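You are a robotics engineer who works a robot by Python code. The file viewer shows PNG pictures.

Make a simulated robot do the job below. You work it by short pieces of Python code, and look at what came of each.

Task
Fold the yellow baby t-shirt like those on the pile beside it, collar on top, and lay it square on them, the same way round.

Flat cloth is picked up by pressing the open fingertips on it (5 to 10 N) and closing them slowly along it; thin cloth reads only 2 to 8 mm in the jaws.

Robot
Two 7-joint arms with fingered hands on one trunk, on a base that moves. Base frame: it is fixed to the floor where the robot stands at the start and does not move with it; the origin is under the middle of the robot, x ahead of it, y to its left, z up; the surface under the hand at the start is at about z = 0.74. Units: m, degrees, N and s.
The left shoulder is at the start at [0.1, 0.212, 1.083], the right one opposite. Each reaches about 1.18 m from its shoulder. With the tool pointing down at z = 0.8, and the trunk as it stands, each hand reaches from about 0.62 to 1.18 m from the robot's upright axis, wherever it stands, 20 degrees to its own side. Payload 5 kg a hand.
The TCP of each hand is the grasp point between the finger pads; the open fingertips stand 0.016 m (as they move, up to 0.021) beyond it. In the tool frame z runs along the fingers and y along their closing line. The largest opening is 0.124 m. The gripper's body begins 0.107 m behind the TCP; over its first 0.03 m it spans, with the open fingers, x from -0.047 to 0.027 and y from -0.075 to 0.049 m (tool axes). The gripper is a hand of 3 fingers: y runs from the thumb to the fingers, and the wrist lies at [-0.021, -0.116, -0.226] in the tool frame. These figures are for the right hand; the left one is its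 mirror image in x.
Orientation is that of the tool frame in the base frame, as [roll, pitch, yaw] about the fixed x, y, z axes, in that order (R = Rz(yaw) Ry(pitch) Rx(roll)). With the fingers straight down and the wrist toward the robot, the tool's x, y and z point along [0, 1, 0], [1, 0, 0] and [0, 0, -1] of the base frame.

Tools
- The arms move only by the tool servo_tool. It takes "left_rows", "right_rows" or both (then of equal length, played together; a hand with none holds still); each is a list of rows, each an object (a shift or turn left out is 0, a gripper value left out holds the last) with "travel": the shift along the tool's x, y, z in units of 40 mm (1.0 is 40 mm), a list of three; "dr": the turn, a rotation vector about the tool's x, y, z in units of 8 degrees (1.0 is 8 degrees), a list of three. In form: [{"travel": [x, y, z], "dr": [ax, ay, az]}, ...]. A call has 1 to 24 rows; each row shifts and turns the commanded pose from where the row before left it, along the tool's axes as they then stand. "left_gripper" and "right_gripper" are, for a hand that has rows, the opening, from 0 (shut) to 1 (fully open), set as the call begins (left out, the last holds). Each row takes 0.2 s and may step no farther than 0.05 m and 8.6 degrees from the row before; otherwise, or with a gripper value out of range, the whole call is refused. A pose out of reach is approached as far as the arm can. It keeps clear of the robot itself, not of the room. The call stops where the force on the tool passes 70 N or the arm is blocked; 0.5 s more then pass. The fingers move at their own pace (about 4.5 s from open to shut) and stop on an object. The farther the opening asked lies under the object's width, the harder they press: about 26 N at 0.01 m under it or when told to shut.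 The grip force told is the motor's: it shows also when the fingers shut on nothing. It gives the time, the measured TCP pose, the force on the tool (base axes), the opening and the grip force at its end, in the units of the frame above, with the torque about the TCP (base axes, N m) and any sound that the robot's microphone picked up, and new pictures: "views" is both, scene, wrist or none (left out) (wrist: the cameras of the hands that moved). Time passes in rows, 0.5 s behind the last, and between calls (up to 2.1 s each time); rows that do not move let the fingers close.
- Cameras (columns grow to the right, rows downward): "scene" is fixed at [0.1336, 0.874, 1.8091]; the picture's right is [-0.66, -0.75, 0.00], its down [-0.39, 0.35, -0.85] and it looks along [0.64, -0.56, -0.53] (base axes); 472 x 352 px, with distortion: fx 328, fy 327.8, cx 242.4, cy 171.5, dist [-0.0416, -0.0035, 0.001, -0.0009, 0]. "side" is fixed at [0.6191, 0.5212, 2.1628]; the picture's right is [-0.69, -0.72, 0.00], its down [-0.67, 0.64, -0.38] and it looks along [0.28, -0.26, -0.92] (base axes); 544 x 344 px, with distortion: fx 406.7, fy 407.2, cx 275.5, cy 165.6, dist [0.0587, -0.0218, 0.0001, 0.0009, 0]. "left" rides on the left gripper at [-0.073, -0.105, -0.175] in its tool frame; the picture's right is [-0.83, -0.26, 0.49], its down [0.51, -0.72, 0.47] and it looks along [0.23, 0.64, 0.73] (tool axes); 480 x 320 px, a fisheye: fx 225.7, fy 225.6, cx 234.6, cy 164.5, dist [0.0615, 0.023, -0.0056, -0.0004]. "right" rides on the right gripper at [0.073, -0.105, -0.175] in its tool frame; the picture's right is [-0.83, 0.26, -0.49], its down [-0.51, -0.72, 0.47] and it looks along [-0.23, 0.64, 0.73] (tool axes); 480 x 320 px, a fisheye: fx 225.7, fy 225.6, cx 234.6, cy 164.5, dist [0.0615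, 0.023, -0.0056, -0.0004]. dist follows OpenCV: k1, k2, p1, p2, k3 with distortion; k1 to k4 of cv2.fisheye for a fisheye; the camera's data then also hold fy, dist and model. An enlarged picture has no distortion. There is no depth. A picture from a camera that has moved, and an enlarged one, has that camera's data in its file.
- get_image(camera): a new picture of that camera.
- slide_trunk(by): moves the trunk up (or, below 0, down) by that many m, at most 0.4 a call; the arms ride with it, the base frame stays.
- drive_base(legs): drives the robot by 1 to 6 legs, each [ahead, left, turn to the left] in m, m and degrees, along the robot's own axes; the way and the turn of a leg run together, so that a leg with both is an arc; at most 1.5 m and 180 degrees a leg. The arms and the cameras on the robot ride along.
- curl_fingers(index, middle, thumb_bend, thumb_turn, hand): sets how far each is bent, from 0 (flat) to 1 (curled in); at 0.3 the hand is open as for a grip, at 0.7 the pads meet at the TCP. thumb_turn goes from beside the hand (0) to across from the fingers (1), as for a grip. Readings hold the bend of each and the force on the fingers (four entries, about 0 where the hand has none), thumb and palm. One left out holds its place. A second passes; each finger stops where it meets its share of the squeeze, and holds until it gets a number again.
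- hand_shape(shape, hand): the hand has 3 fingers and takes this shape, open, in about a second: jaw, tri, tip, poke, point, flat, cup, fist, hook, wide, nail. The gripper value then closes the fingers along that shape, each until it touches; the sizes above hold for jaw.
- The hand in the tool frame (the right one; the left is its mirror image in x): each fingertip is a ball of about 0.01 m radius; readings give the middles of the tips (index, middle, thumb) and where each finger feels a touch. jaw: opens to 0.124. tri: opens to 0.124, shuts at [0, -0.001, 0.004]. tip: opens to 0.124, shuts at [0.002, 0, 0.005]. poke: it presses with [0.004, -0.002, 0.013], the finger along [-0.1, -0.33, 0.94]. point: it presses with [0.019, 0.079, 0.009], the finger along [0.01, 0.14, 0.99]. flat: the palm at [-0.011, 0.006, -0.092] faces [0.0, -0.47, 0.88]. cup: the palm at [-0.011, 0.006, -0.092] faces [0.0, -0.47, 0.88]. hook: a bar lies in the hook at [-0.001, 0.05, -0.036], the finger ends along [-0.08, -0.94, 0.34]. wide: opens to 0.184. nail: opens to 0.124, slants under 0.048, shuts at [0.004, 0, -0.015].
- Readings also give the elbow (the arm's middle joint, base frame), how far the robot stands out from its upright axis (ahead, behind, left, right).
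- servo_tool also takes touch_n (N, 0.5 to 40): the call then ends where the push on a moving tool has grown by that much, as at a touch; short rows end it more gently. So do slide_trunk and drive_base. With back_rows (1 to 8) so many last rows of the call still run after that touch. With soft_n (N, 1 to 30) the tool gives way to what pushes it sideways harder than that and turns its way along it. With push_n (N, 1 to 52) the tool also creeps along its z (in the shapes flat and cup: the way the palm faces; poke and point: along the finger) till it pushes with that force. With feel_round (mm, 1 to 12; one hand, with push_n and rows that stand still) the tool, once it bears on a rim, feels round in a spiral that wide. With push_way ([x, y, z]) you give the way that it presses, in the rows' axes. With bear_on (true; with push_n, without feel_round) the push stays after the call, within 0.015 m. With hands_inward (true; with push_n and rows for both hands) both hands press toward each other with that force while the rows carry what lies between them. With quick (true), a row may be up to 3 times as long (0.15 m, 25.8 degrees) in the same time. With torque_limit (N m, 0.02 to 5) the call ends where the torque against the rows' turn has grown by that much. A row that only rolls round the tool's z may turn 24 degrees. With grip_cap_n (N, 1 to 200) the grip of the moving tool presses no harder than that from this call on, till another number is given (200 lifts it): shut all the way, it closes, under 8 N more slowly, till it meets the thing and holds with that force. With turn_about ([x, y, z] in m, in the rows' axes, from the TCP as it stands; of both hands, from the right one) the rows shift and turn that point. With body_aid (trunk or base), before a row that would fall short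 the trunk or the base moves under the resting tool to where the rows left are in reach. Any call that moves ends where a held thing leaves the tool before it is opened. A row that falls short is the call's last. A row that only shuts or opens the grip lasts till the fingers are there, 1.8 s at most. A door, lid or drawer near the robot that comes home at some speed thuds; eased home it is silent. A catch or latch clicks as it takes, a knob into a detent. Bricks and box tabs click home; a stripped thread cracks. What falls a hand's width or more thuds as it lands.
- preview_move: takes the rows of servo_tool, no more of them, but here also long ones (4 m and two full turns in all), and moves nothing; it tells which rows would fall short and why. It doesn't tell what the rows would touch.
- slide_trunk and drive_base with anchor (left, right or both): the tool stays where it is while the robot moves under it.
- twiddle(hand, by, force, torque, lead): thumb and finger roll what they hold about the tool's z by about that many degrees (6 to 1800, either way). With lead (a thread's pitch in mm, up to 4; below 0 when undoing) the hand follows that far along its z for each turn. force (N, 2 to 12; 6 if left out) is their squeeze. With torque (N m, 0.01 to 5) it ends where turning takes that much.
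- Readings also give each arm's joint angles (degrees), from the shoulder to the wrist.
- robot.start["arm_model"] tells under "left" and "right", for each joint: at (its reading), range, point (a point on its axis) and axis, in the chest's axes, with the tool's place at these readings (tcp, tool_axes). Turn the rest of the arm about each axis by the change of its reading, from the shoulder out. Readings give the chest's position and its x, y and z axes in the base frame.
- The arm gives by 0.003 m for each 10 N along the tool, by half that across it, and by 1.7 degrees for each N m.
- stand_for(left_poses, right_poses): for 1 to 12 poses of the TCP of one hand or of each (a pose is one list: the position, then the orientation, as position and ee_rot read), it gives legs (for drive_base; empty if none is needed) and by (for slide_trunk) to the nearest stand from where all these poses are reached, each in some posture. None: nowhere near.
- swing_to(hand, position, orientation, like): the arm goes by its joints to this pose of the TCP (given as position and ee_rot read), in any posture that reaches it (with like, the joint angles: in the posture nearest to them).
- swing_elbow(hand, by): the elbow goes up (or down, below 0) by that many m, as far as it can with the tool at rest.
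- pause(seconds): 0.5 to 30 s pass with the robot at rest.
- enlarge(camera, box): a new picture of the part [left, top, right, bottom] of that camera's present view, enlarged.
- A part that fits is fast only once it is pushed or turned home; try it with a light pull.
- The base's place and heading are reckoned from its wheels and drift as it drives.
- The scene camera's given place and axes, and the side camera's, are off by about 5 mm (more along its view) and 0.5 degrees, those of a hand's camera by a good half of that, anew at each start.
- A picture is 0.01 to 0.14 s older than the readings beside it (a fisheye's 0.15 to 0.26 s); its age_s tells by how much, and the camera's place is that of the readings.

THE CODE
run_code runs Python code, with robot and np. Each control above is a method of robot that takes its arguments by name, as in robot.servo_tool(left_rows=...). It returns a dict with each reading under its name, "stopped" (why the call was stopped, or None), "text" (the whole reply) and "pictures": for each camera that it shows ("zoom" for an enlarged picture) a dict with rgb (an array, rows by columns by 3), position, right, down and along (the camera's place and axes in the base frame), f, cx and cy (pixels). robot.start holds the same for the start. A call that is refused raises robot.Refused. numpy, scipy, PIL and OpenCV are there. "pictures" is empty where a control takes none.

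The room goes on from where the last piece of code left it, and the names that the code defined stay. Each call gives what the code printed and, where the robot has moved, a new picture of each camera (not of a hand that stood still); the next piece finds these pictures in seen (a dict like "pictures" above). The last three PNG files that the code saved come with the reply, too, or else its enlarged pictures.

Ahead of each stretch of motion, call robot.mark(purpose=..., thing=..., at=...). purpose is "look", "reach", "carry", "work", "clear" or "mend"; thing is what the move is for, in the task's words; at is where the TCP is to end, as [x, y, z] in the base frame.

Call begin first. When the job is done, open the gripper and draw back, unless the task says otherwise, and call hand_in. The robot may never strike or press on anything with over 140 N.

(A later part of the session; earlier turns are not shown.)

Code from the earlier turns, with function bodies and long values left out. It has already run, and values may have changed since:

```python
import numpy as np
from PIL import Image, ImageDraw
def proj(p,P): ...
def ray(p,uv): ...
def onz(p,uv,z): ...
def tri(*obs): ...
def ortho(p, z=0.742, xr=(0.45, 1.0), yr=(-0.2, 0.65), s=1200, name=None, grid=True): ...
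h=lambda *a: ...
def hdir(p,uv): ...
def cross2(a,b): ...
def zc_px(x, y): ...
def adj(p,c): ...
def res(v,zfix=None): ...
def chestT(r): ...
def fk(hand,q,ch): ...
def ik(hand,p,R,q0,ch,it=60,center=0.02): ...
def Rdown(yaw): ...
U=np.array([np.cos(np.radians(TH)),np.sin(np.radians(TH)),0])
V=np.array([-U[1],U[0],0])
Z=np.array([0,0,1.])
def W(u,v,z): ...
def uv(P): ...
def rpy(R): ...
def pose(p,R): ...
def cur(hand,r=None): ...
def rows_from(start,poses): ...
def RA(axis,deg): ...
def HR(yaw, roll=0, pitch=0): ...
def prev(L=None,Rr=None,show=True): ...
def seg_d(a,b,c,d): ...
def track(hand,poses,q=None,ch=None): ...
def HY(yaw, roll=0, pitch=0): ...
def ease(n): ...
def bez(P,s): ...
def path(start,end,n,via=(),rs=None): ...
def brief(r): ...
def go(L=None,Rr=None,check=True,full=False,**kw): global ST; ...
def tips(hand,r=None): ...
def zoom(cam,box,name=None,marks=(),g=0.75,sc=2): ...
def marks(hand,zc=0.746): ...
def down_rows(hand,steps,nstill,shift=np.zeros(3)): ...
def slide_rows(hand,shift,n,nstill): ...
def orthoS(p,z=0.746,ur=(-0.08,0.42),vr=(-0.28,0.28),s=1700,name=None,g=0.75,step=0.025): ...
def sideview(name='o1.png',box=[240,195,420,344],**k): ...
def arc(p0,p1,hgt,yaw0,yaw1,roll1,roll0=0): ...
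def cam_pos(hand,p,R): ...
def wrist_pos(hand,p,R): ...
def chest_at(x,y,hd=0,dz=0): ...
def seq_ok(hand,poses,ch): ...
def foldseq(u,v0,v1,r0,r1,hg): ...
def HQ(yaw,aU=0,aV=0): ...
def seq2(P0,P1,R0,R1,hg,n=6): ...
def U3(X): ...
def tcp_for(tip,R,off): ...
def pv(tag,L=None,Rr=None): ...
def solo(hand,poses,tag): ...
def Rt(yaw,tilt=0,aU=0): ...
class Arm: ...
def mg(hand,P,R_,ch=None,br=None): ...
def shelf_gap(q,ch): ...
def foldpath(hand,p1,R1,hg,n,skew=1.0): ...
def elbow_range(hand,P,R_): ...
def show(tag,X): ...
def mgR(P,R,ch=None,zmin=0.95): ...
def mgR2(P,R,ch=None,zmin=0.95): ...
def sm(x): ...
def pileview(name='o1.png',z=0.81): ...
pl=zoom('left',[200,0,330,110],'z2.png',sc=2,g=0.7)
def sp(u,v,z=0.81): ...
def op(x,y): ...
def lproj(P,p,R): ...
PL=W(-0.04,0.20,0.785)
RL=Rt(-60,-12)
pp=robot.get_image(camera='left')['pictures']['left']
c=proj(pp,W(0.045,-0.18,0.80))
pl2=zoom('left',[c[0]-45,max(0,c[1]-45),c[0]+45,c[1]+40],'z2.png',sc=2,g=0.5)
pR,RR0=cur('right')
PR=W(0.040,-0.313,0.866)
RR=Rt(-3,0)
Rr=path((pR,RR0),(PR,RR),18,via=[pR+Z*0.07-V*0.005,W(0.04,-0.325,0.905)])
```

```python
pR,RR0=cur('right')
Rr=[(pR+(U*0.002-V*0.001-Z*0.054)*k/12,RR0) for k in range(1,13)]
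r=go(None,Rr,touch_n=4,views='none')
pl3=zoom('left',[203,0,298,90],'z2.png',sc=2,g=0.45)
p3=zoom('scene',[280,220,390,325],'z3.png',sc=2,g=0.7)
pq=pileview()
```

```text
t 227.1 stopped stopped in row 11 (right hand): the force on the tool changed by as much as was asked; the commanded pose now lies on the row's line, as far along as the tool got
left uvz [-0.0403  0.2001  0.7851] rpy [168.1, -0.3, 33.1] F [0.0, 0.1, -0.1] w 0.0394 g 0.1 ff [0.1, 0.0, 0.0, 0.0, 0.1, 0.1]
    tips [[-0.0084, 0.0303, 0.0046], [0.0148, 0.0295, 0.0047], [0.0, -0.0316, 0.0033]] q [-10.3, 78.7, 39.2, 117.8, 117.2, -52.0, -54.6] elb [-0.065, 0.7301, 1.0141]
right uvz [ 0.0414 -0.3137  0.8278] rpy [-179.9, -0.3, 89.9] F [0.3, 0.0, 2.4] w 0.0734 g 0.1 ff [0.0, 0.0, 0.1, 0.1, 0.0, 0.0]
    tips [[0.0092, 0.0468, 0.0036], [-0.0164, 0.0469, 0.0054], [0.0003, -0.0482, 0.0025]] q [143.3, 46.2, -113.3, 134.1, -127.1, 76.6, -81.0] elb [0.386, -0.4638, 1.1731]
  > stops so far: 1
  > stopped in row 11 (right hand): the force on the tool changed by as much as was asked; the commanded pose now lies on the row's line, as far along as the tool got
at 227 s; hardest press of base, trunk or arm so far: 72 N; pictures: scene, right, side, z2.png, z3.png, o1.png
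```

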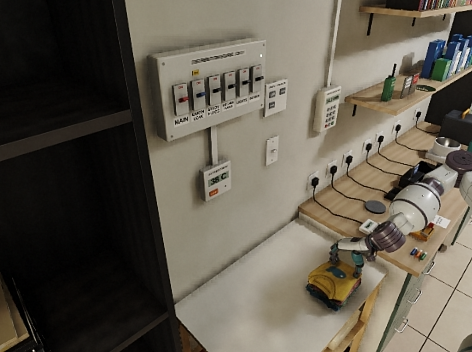

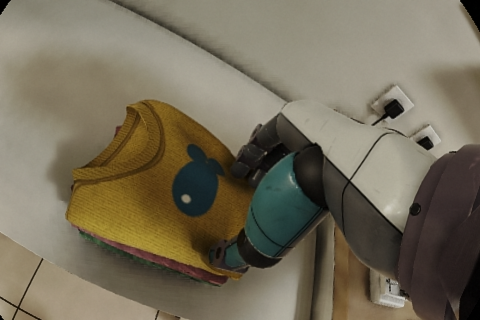

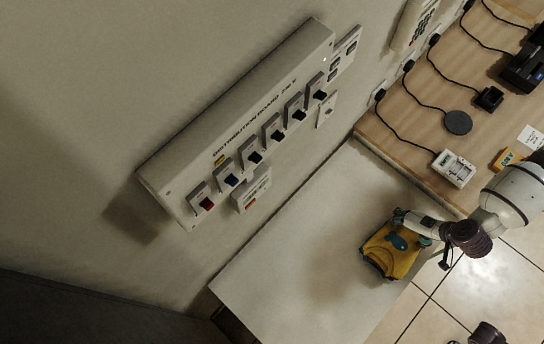

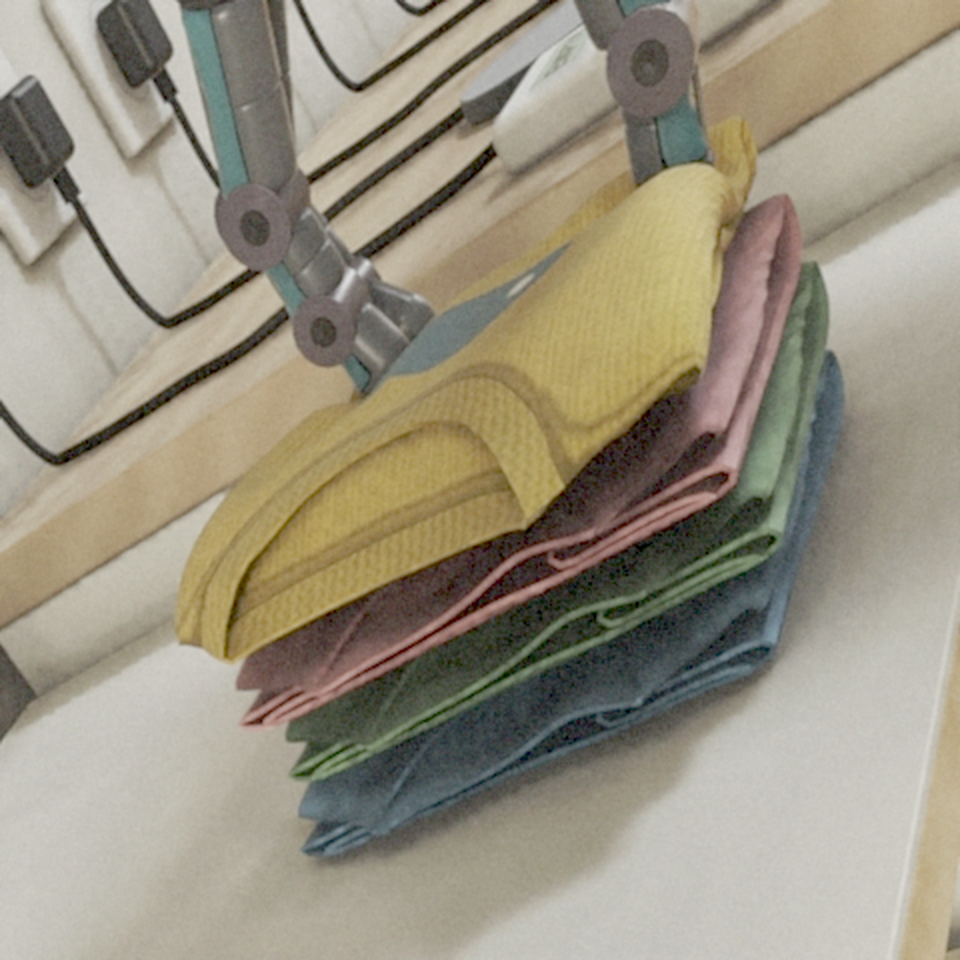

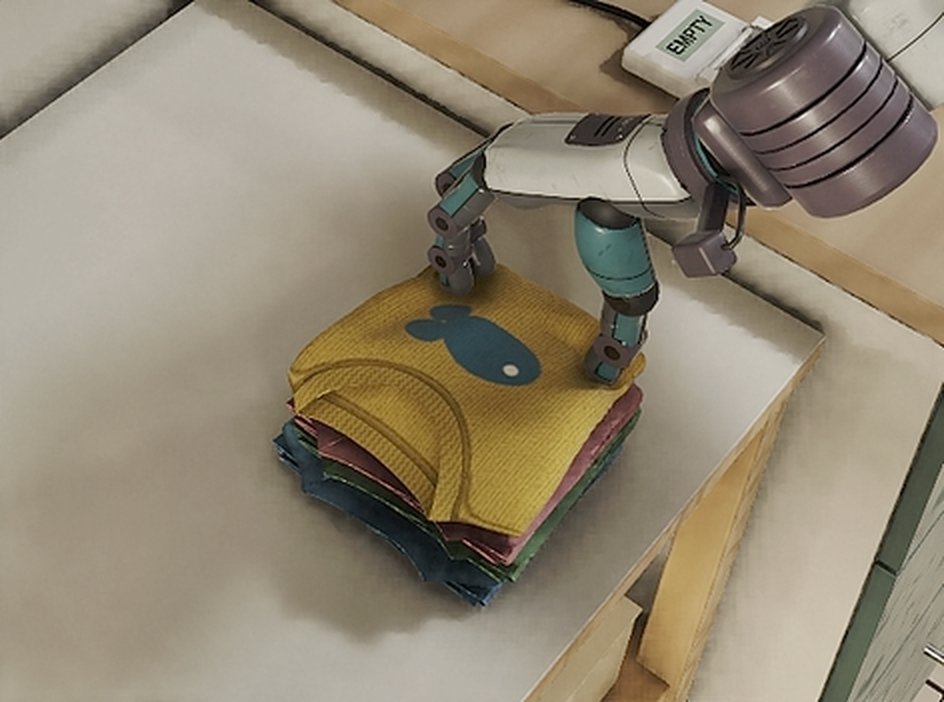

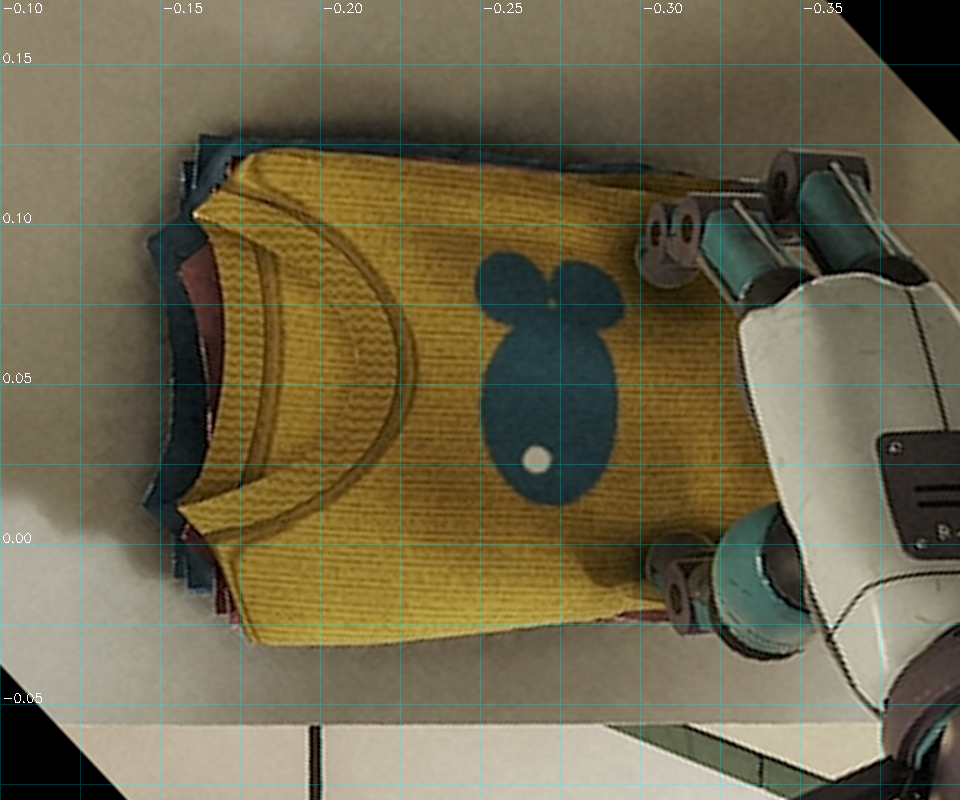

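```python
pR,RR0=cur('right')
fr=[(pR+Z*0.008,RR0)]
Rr=fr+path(fr[0],(W(0.10,-0.44,0.96),Rt(-15)),11,via=[pR+Z*0.12])
print([mgR(*a)[0] for a in Rr])
robot.mark(purpose='clear',thing="the yellow t-shirt on the pile",at=Rr[-1][0].tolist())
r=go(None,Rr,views='none')
pl3=zoom('left',[262,5,298,55],'z2.png',sc=2,g=0.45)
for px in[(445,380),(420,440),(450,320)]:
    print(px,[uv(onz(pl3,h(*px),z)).round(3).tolist() for z in(0.806,0.81,0.815)])
p3=zoom('scene',[280,230,390,325],'z3.png',sc=2,g=0.7)
pq=pileview()
```

```text
[10, 10, 10, 10, 11, 11, 12, 13, 15, 16, 17, 18]
t 229.8 stopped None
left uvz [-0.0402  0.2001  0.7852] rpy [168.1, -0.3, 33.1] F [0.0, 0.1, -0.3] w 0.0394 g 0.1 ff [0.0, 0.0, 0.0, 0.1, 0.0, 0.0]
    tips [[-0.0084, 0.0303, 0.0046], [0.0148, 0.0295, 0.0047], [0.0, -0.0316, 0.0033]] q [-10.3, 78.7, 39.2, 117.8, 117.2, -52.0, -54.6] elb [-0.065, 0.7301, 1.0141]
right uvz [ 0.1004 -0.44    0.9602] rpy [179.9, 0.3, 78.2] F [0.0, 0.3, 0.1] w 0.0748 g 0.0 ff [0.0, 0.0, 0.0, 0.1, 0.0, 0.0]
    tips [[0.0071, 0.0469, 0.0044], [-0.0164, 0.0469, 0.0054], [0.0003, -0.0482, 0.0025]] q [150.5, 58.7, -104.0, 126.1, -112.8, 83.5, -96.4] elb [0.304, -0.537, 1.1899]
  > stops so far: 1
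(445, 380) [[-0.02, -0.277, 0.806], [-0.024, -0.26, 0.81], [-0.03, -0.238, 0.815]]
(420, 440) [[-0.019, -0.254, 0.806], [-0.024, -0.237, 0.81], [-0.03, -0.216, 0.815]]
(450, 320) [[-0.015, -0.309, 0.806], [-0.02, -0.291, 0.81], [-0.026, -0.268, 0.815]]
at 230 s; hardest press of base, trunk or arm so far: 72 N; pictures: scene, right, side, z2.png, z3.png, o1.png
```

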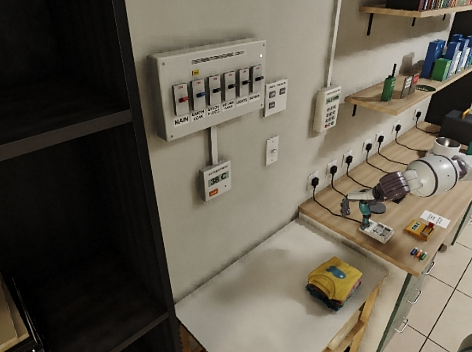

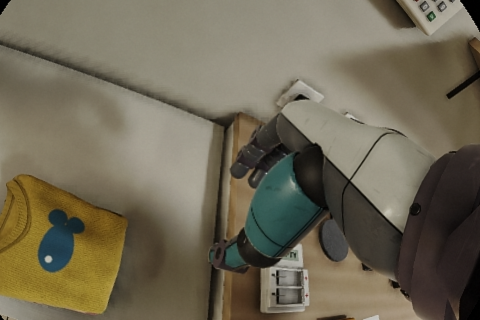

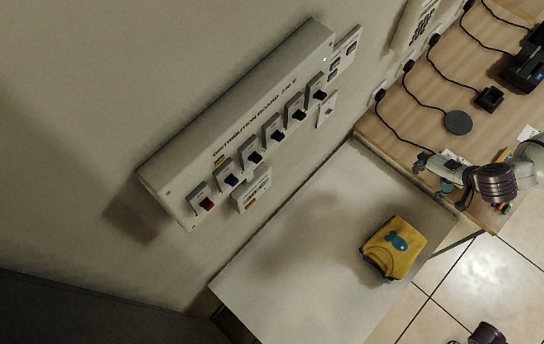

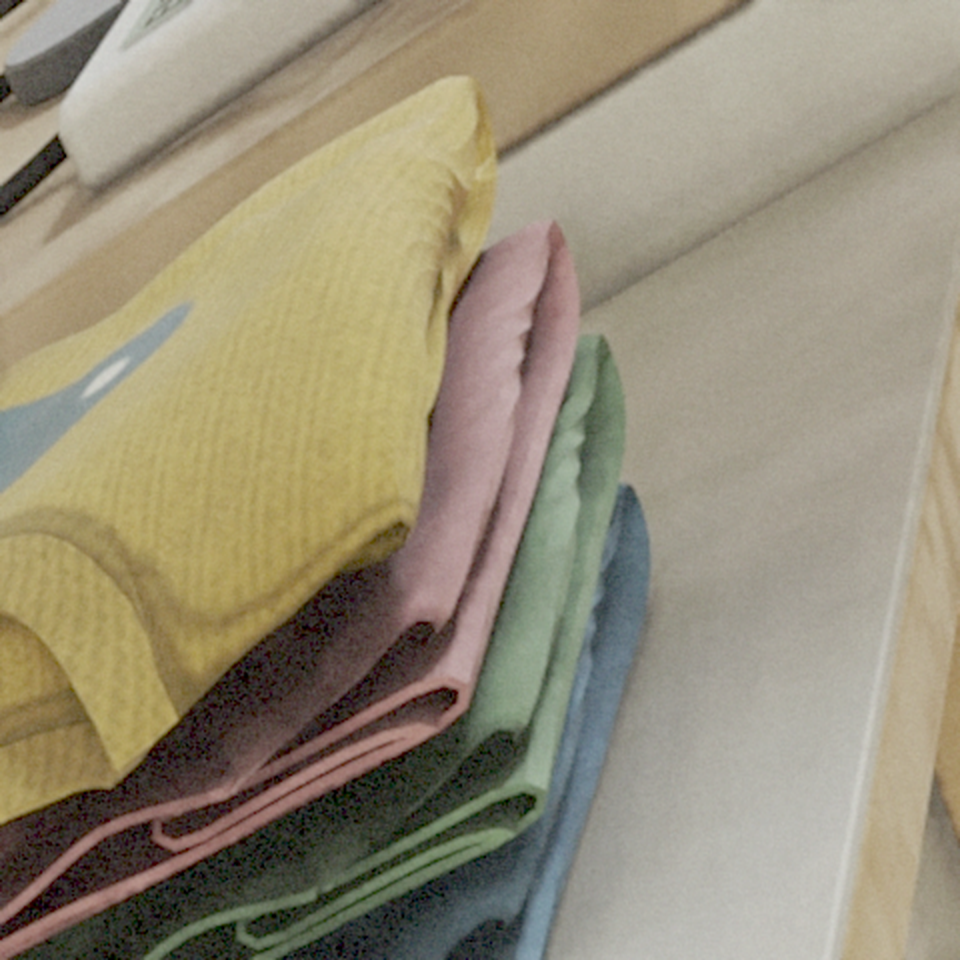

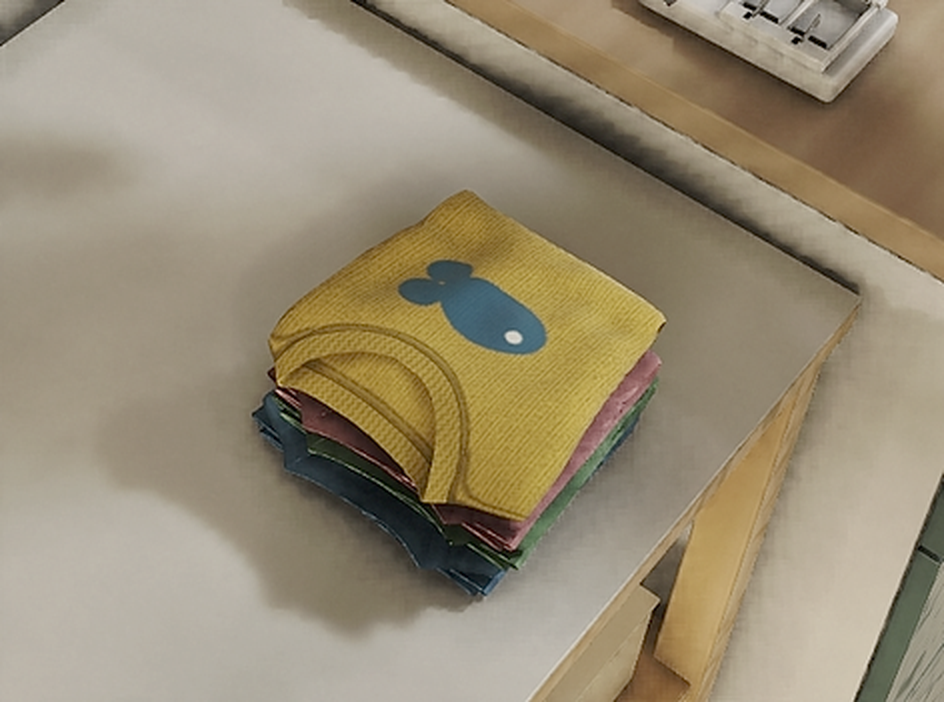

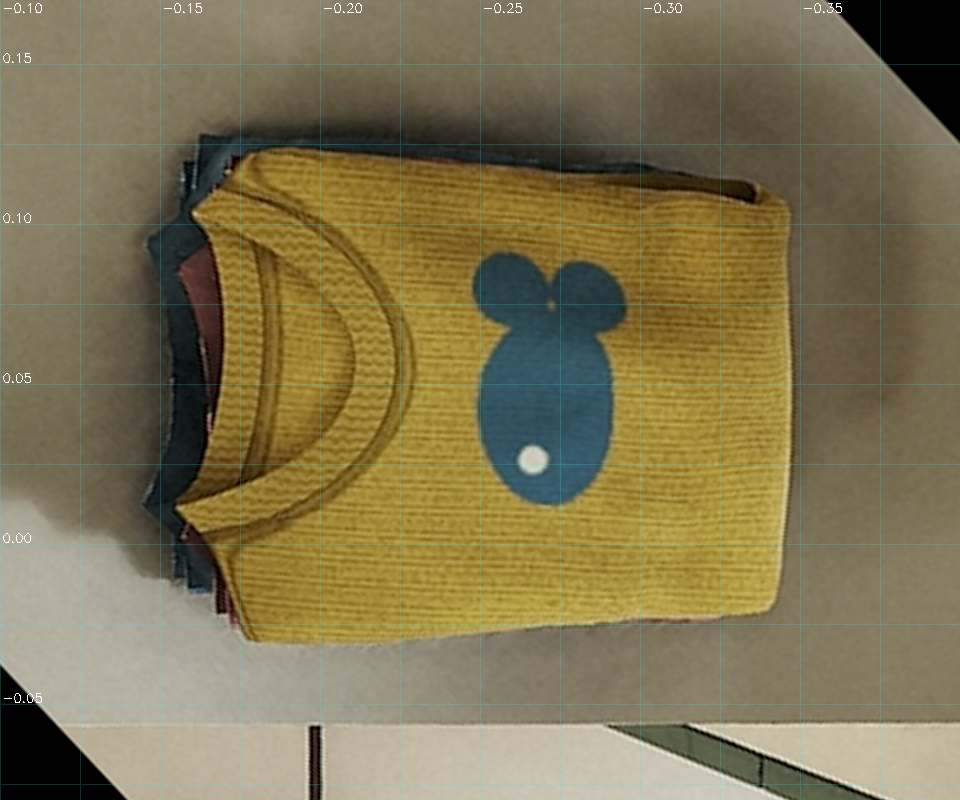

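```python
rows=[]
for cam in('scene','side'):
    a=robot.start['pictures'].get(cam)
    b=robot.get_image(camera=cam)['pictures'][cam]
    if a is None:print('no start picture',cam);continue
    im=np.hstack([a['rgb'],b['rgb']]);im=(255*(im/255.)**0.75).astype(np.uint8)
    Image.fromarray(im).resize((int(im.shape[1]*1.6),int(im.shape[0]*1.6)),Image.LANCZOS).save('cmp_%s.png'%cam)
```

```text
at 230 s; hardest press of base, trunk or arm so far: 72 N; pictures: cmp_scene.png, cmp_side.png
```

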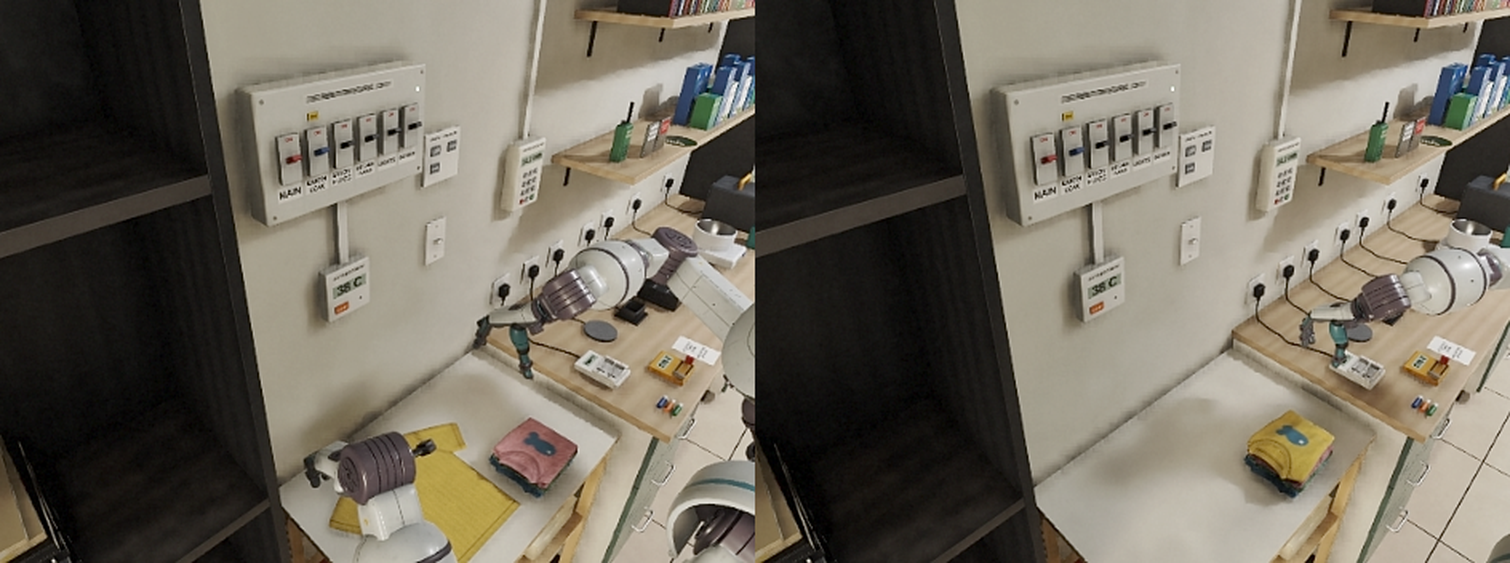

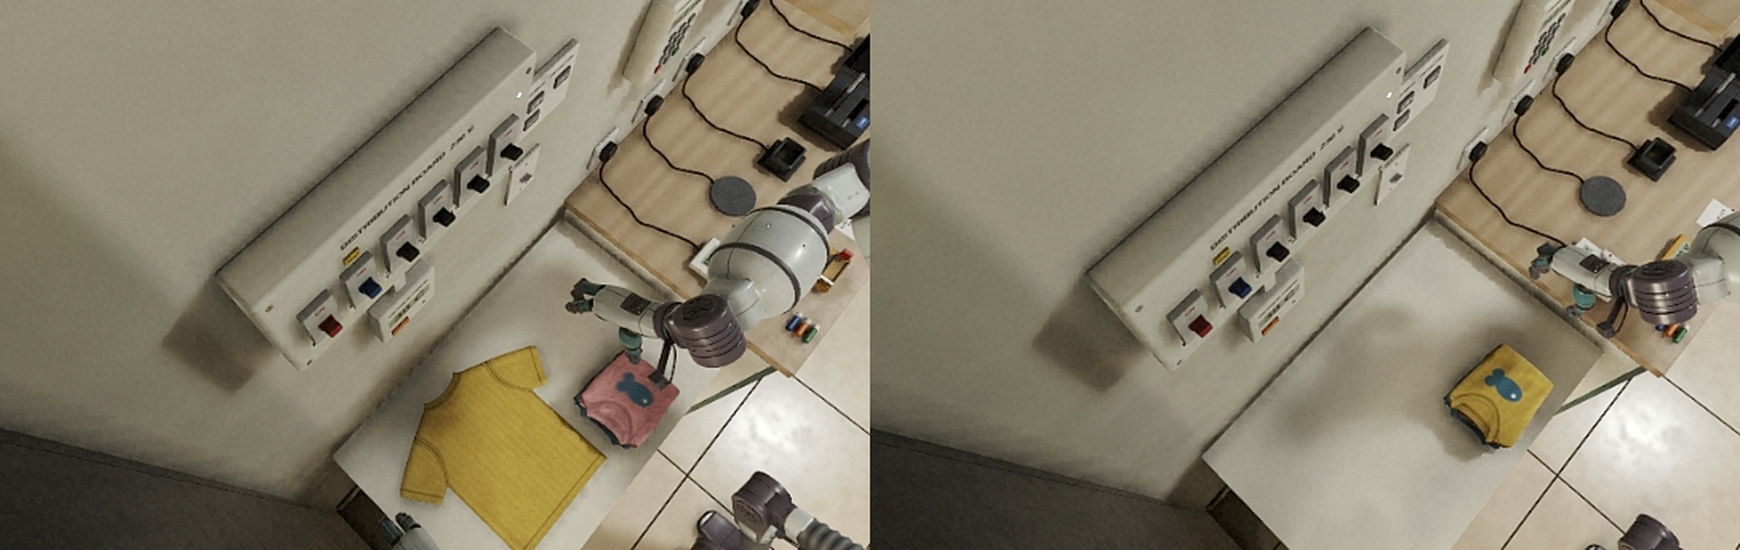

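Request:
hand_in()

```text
Handed in.
```

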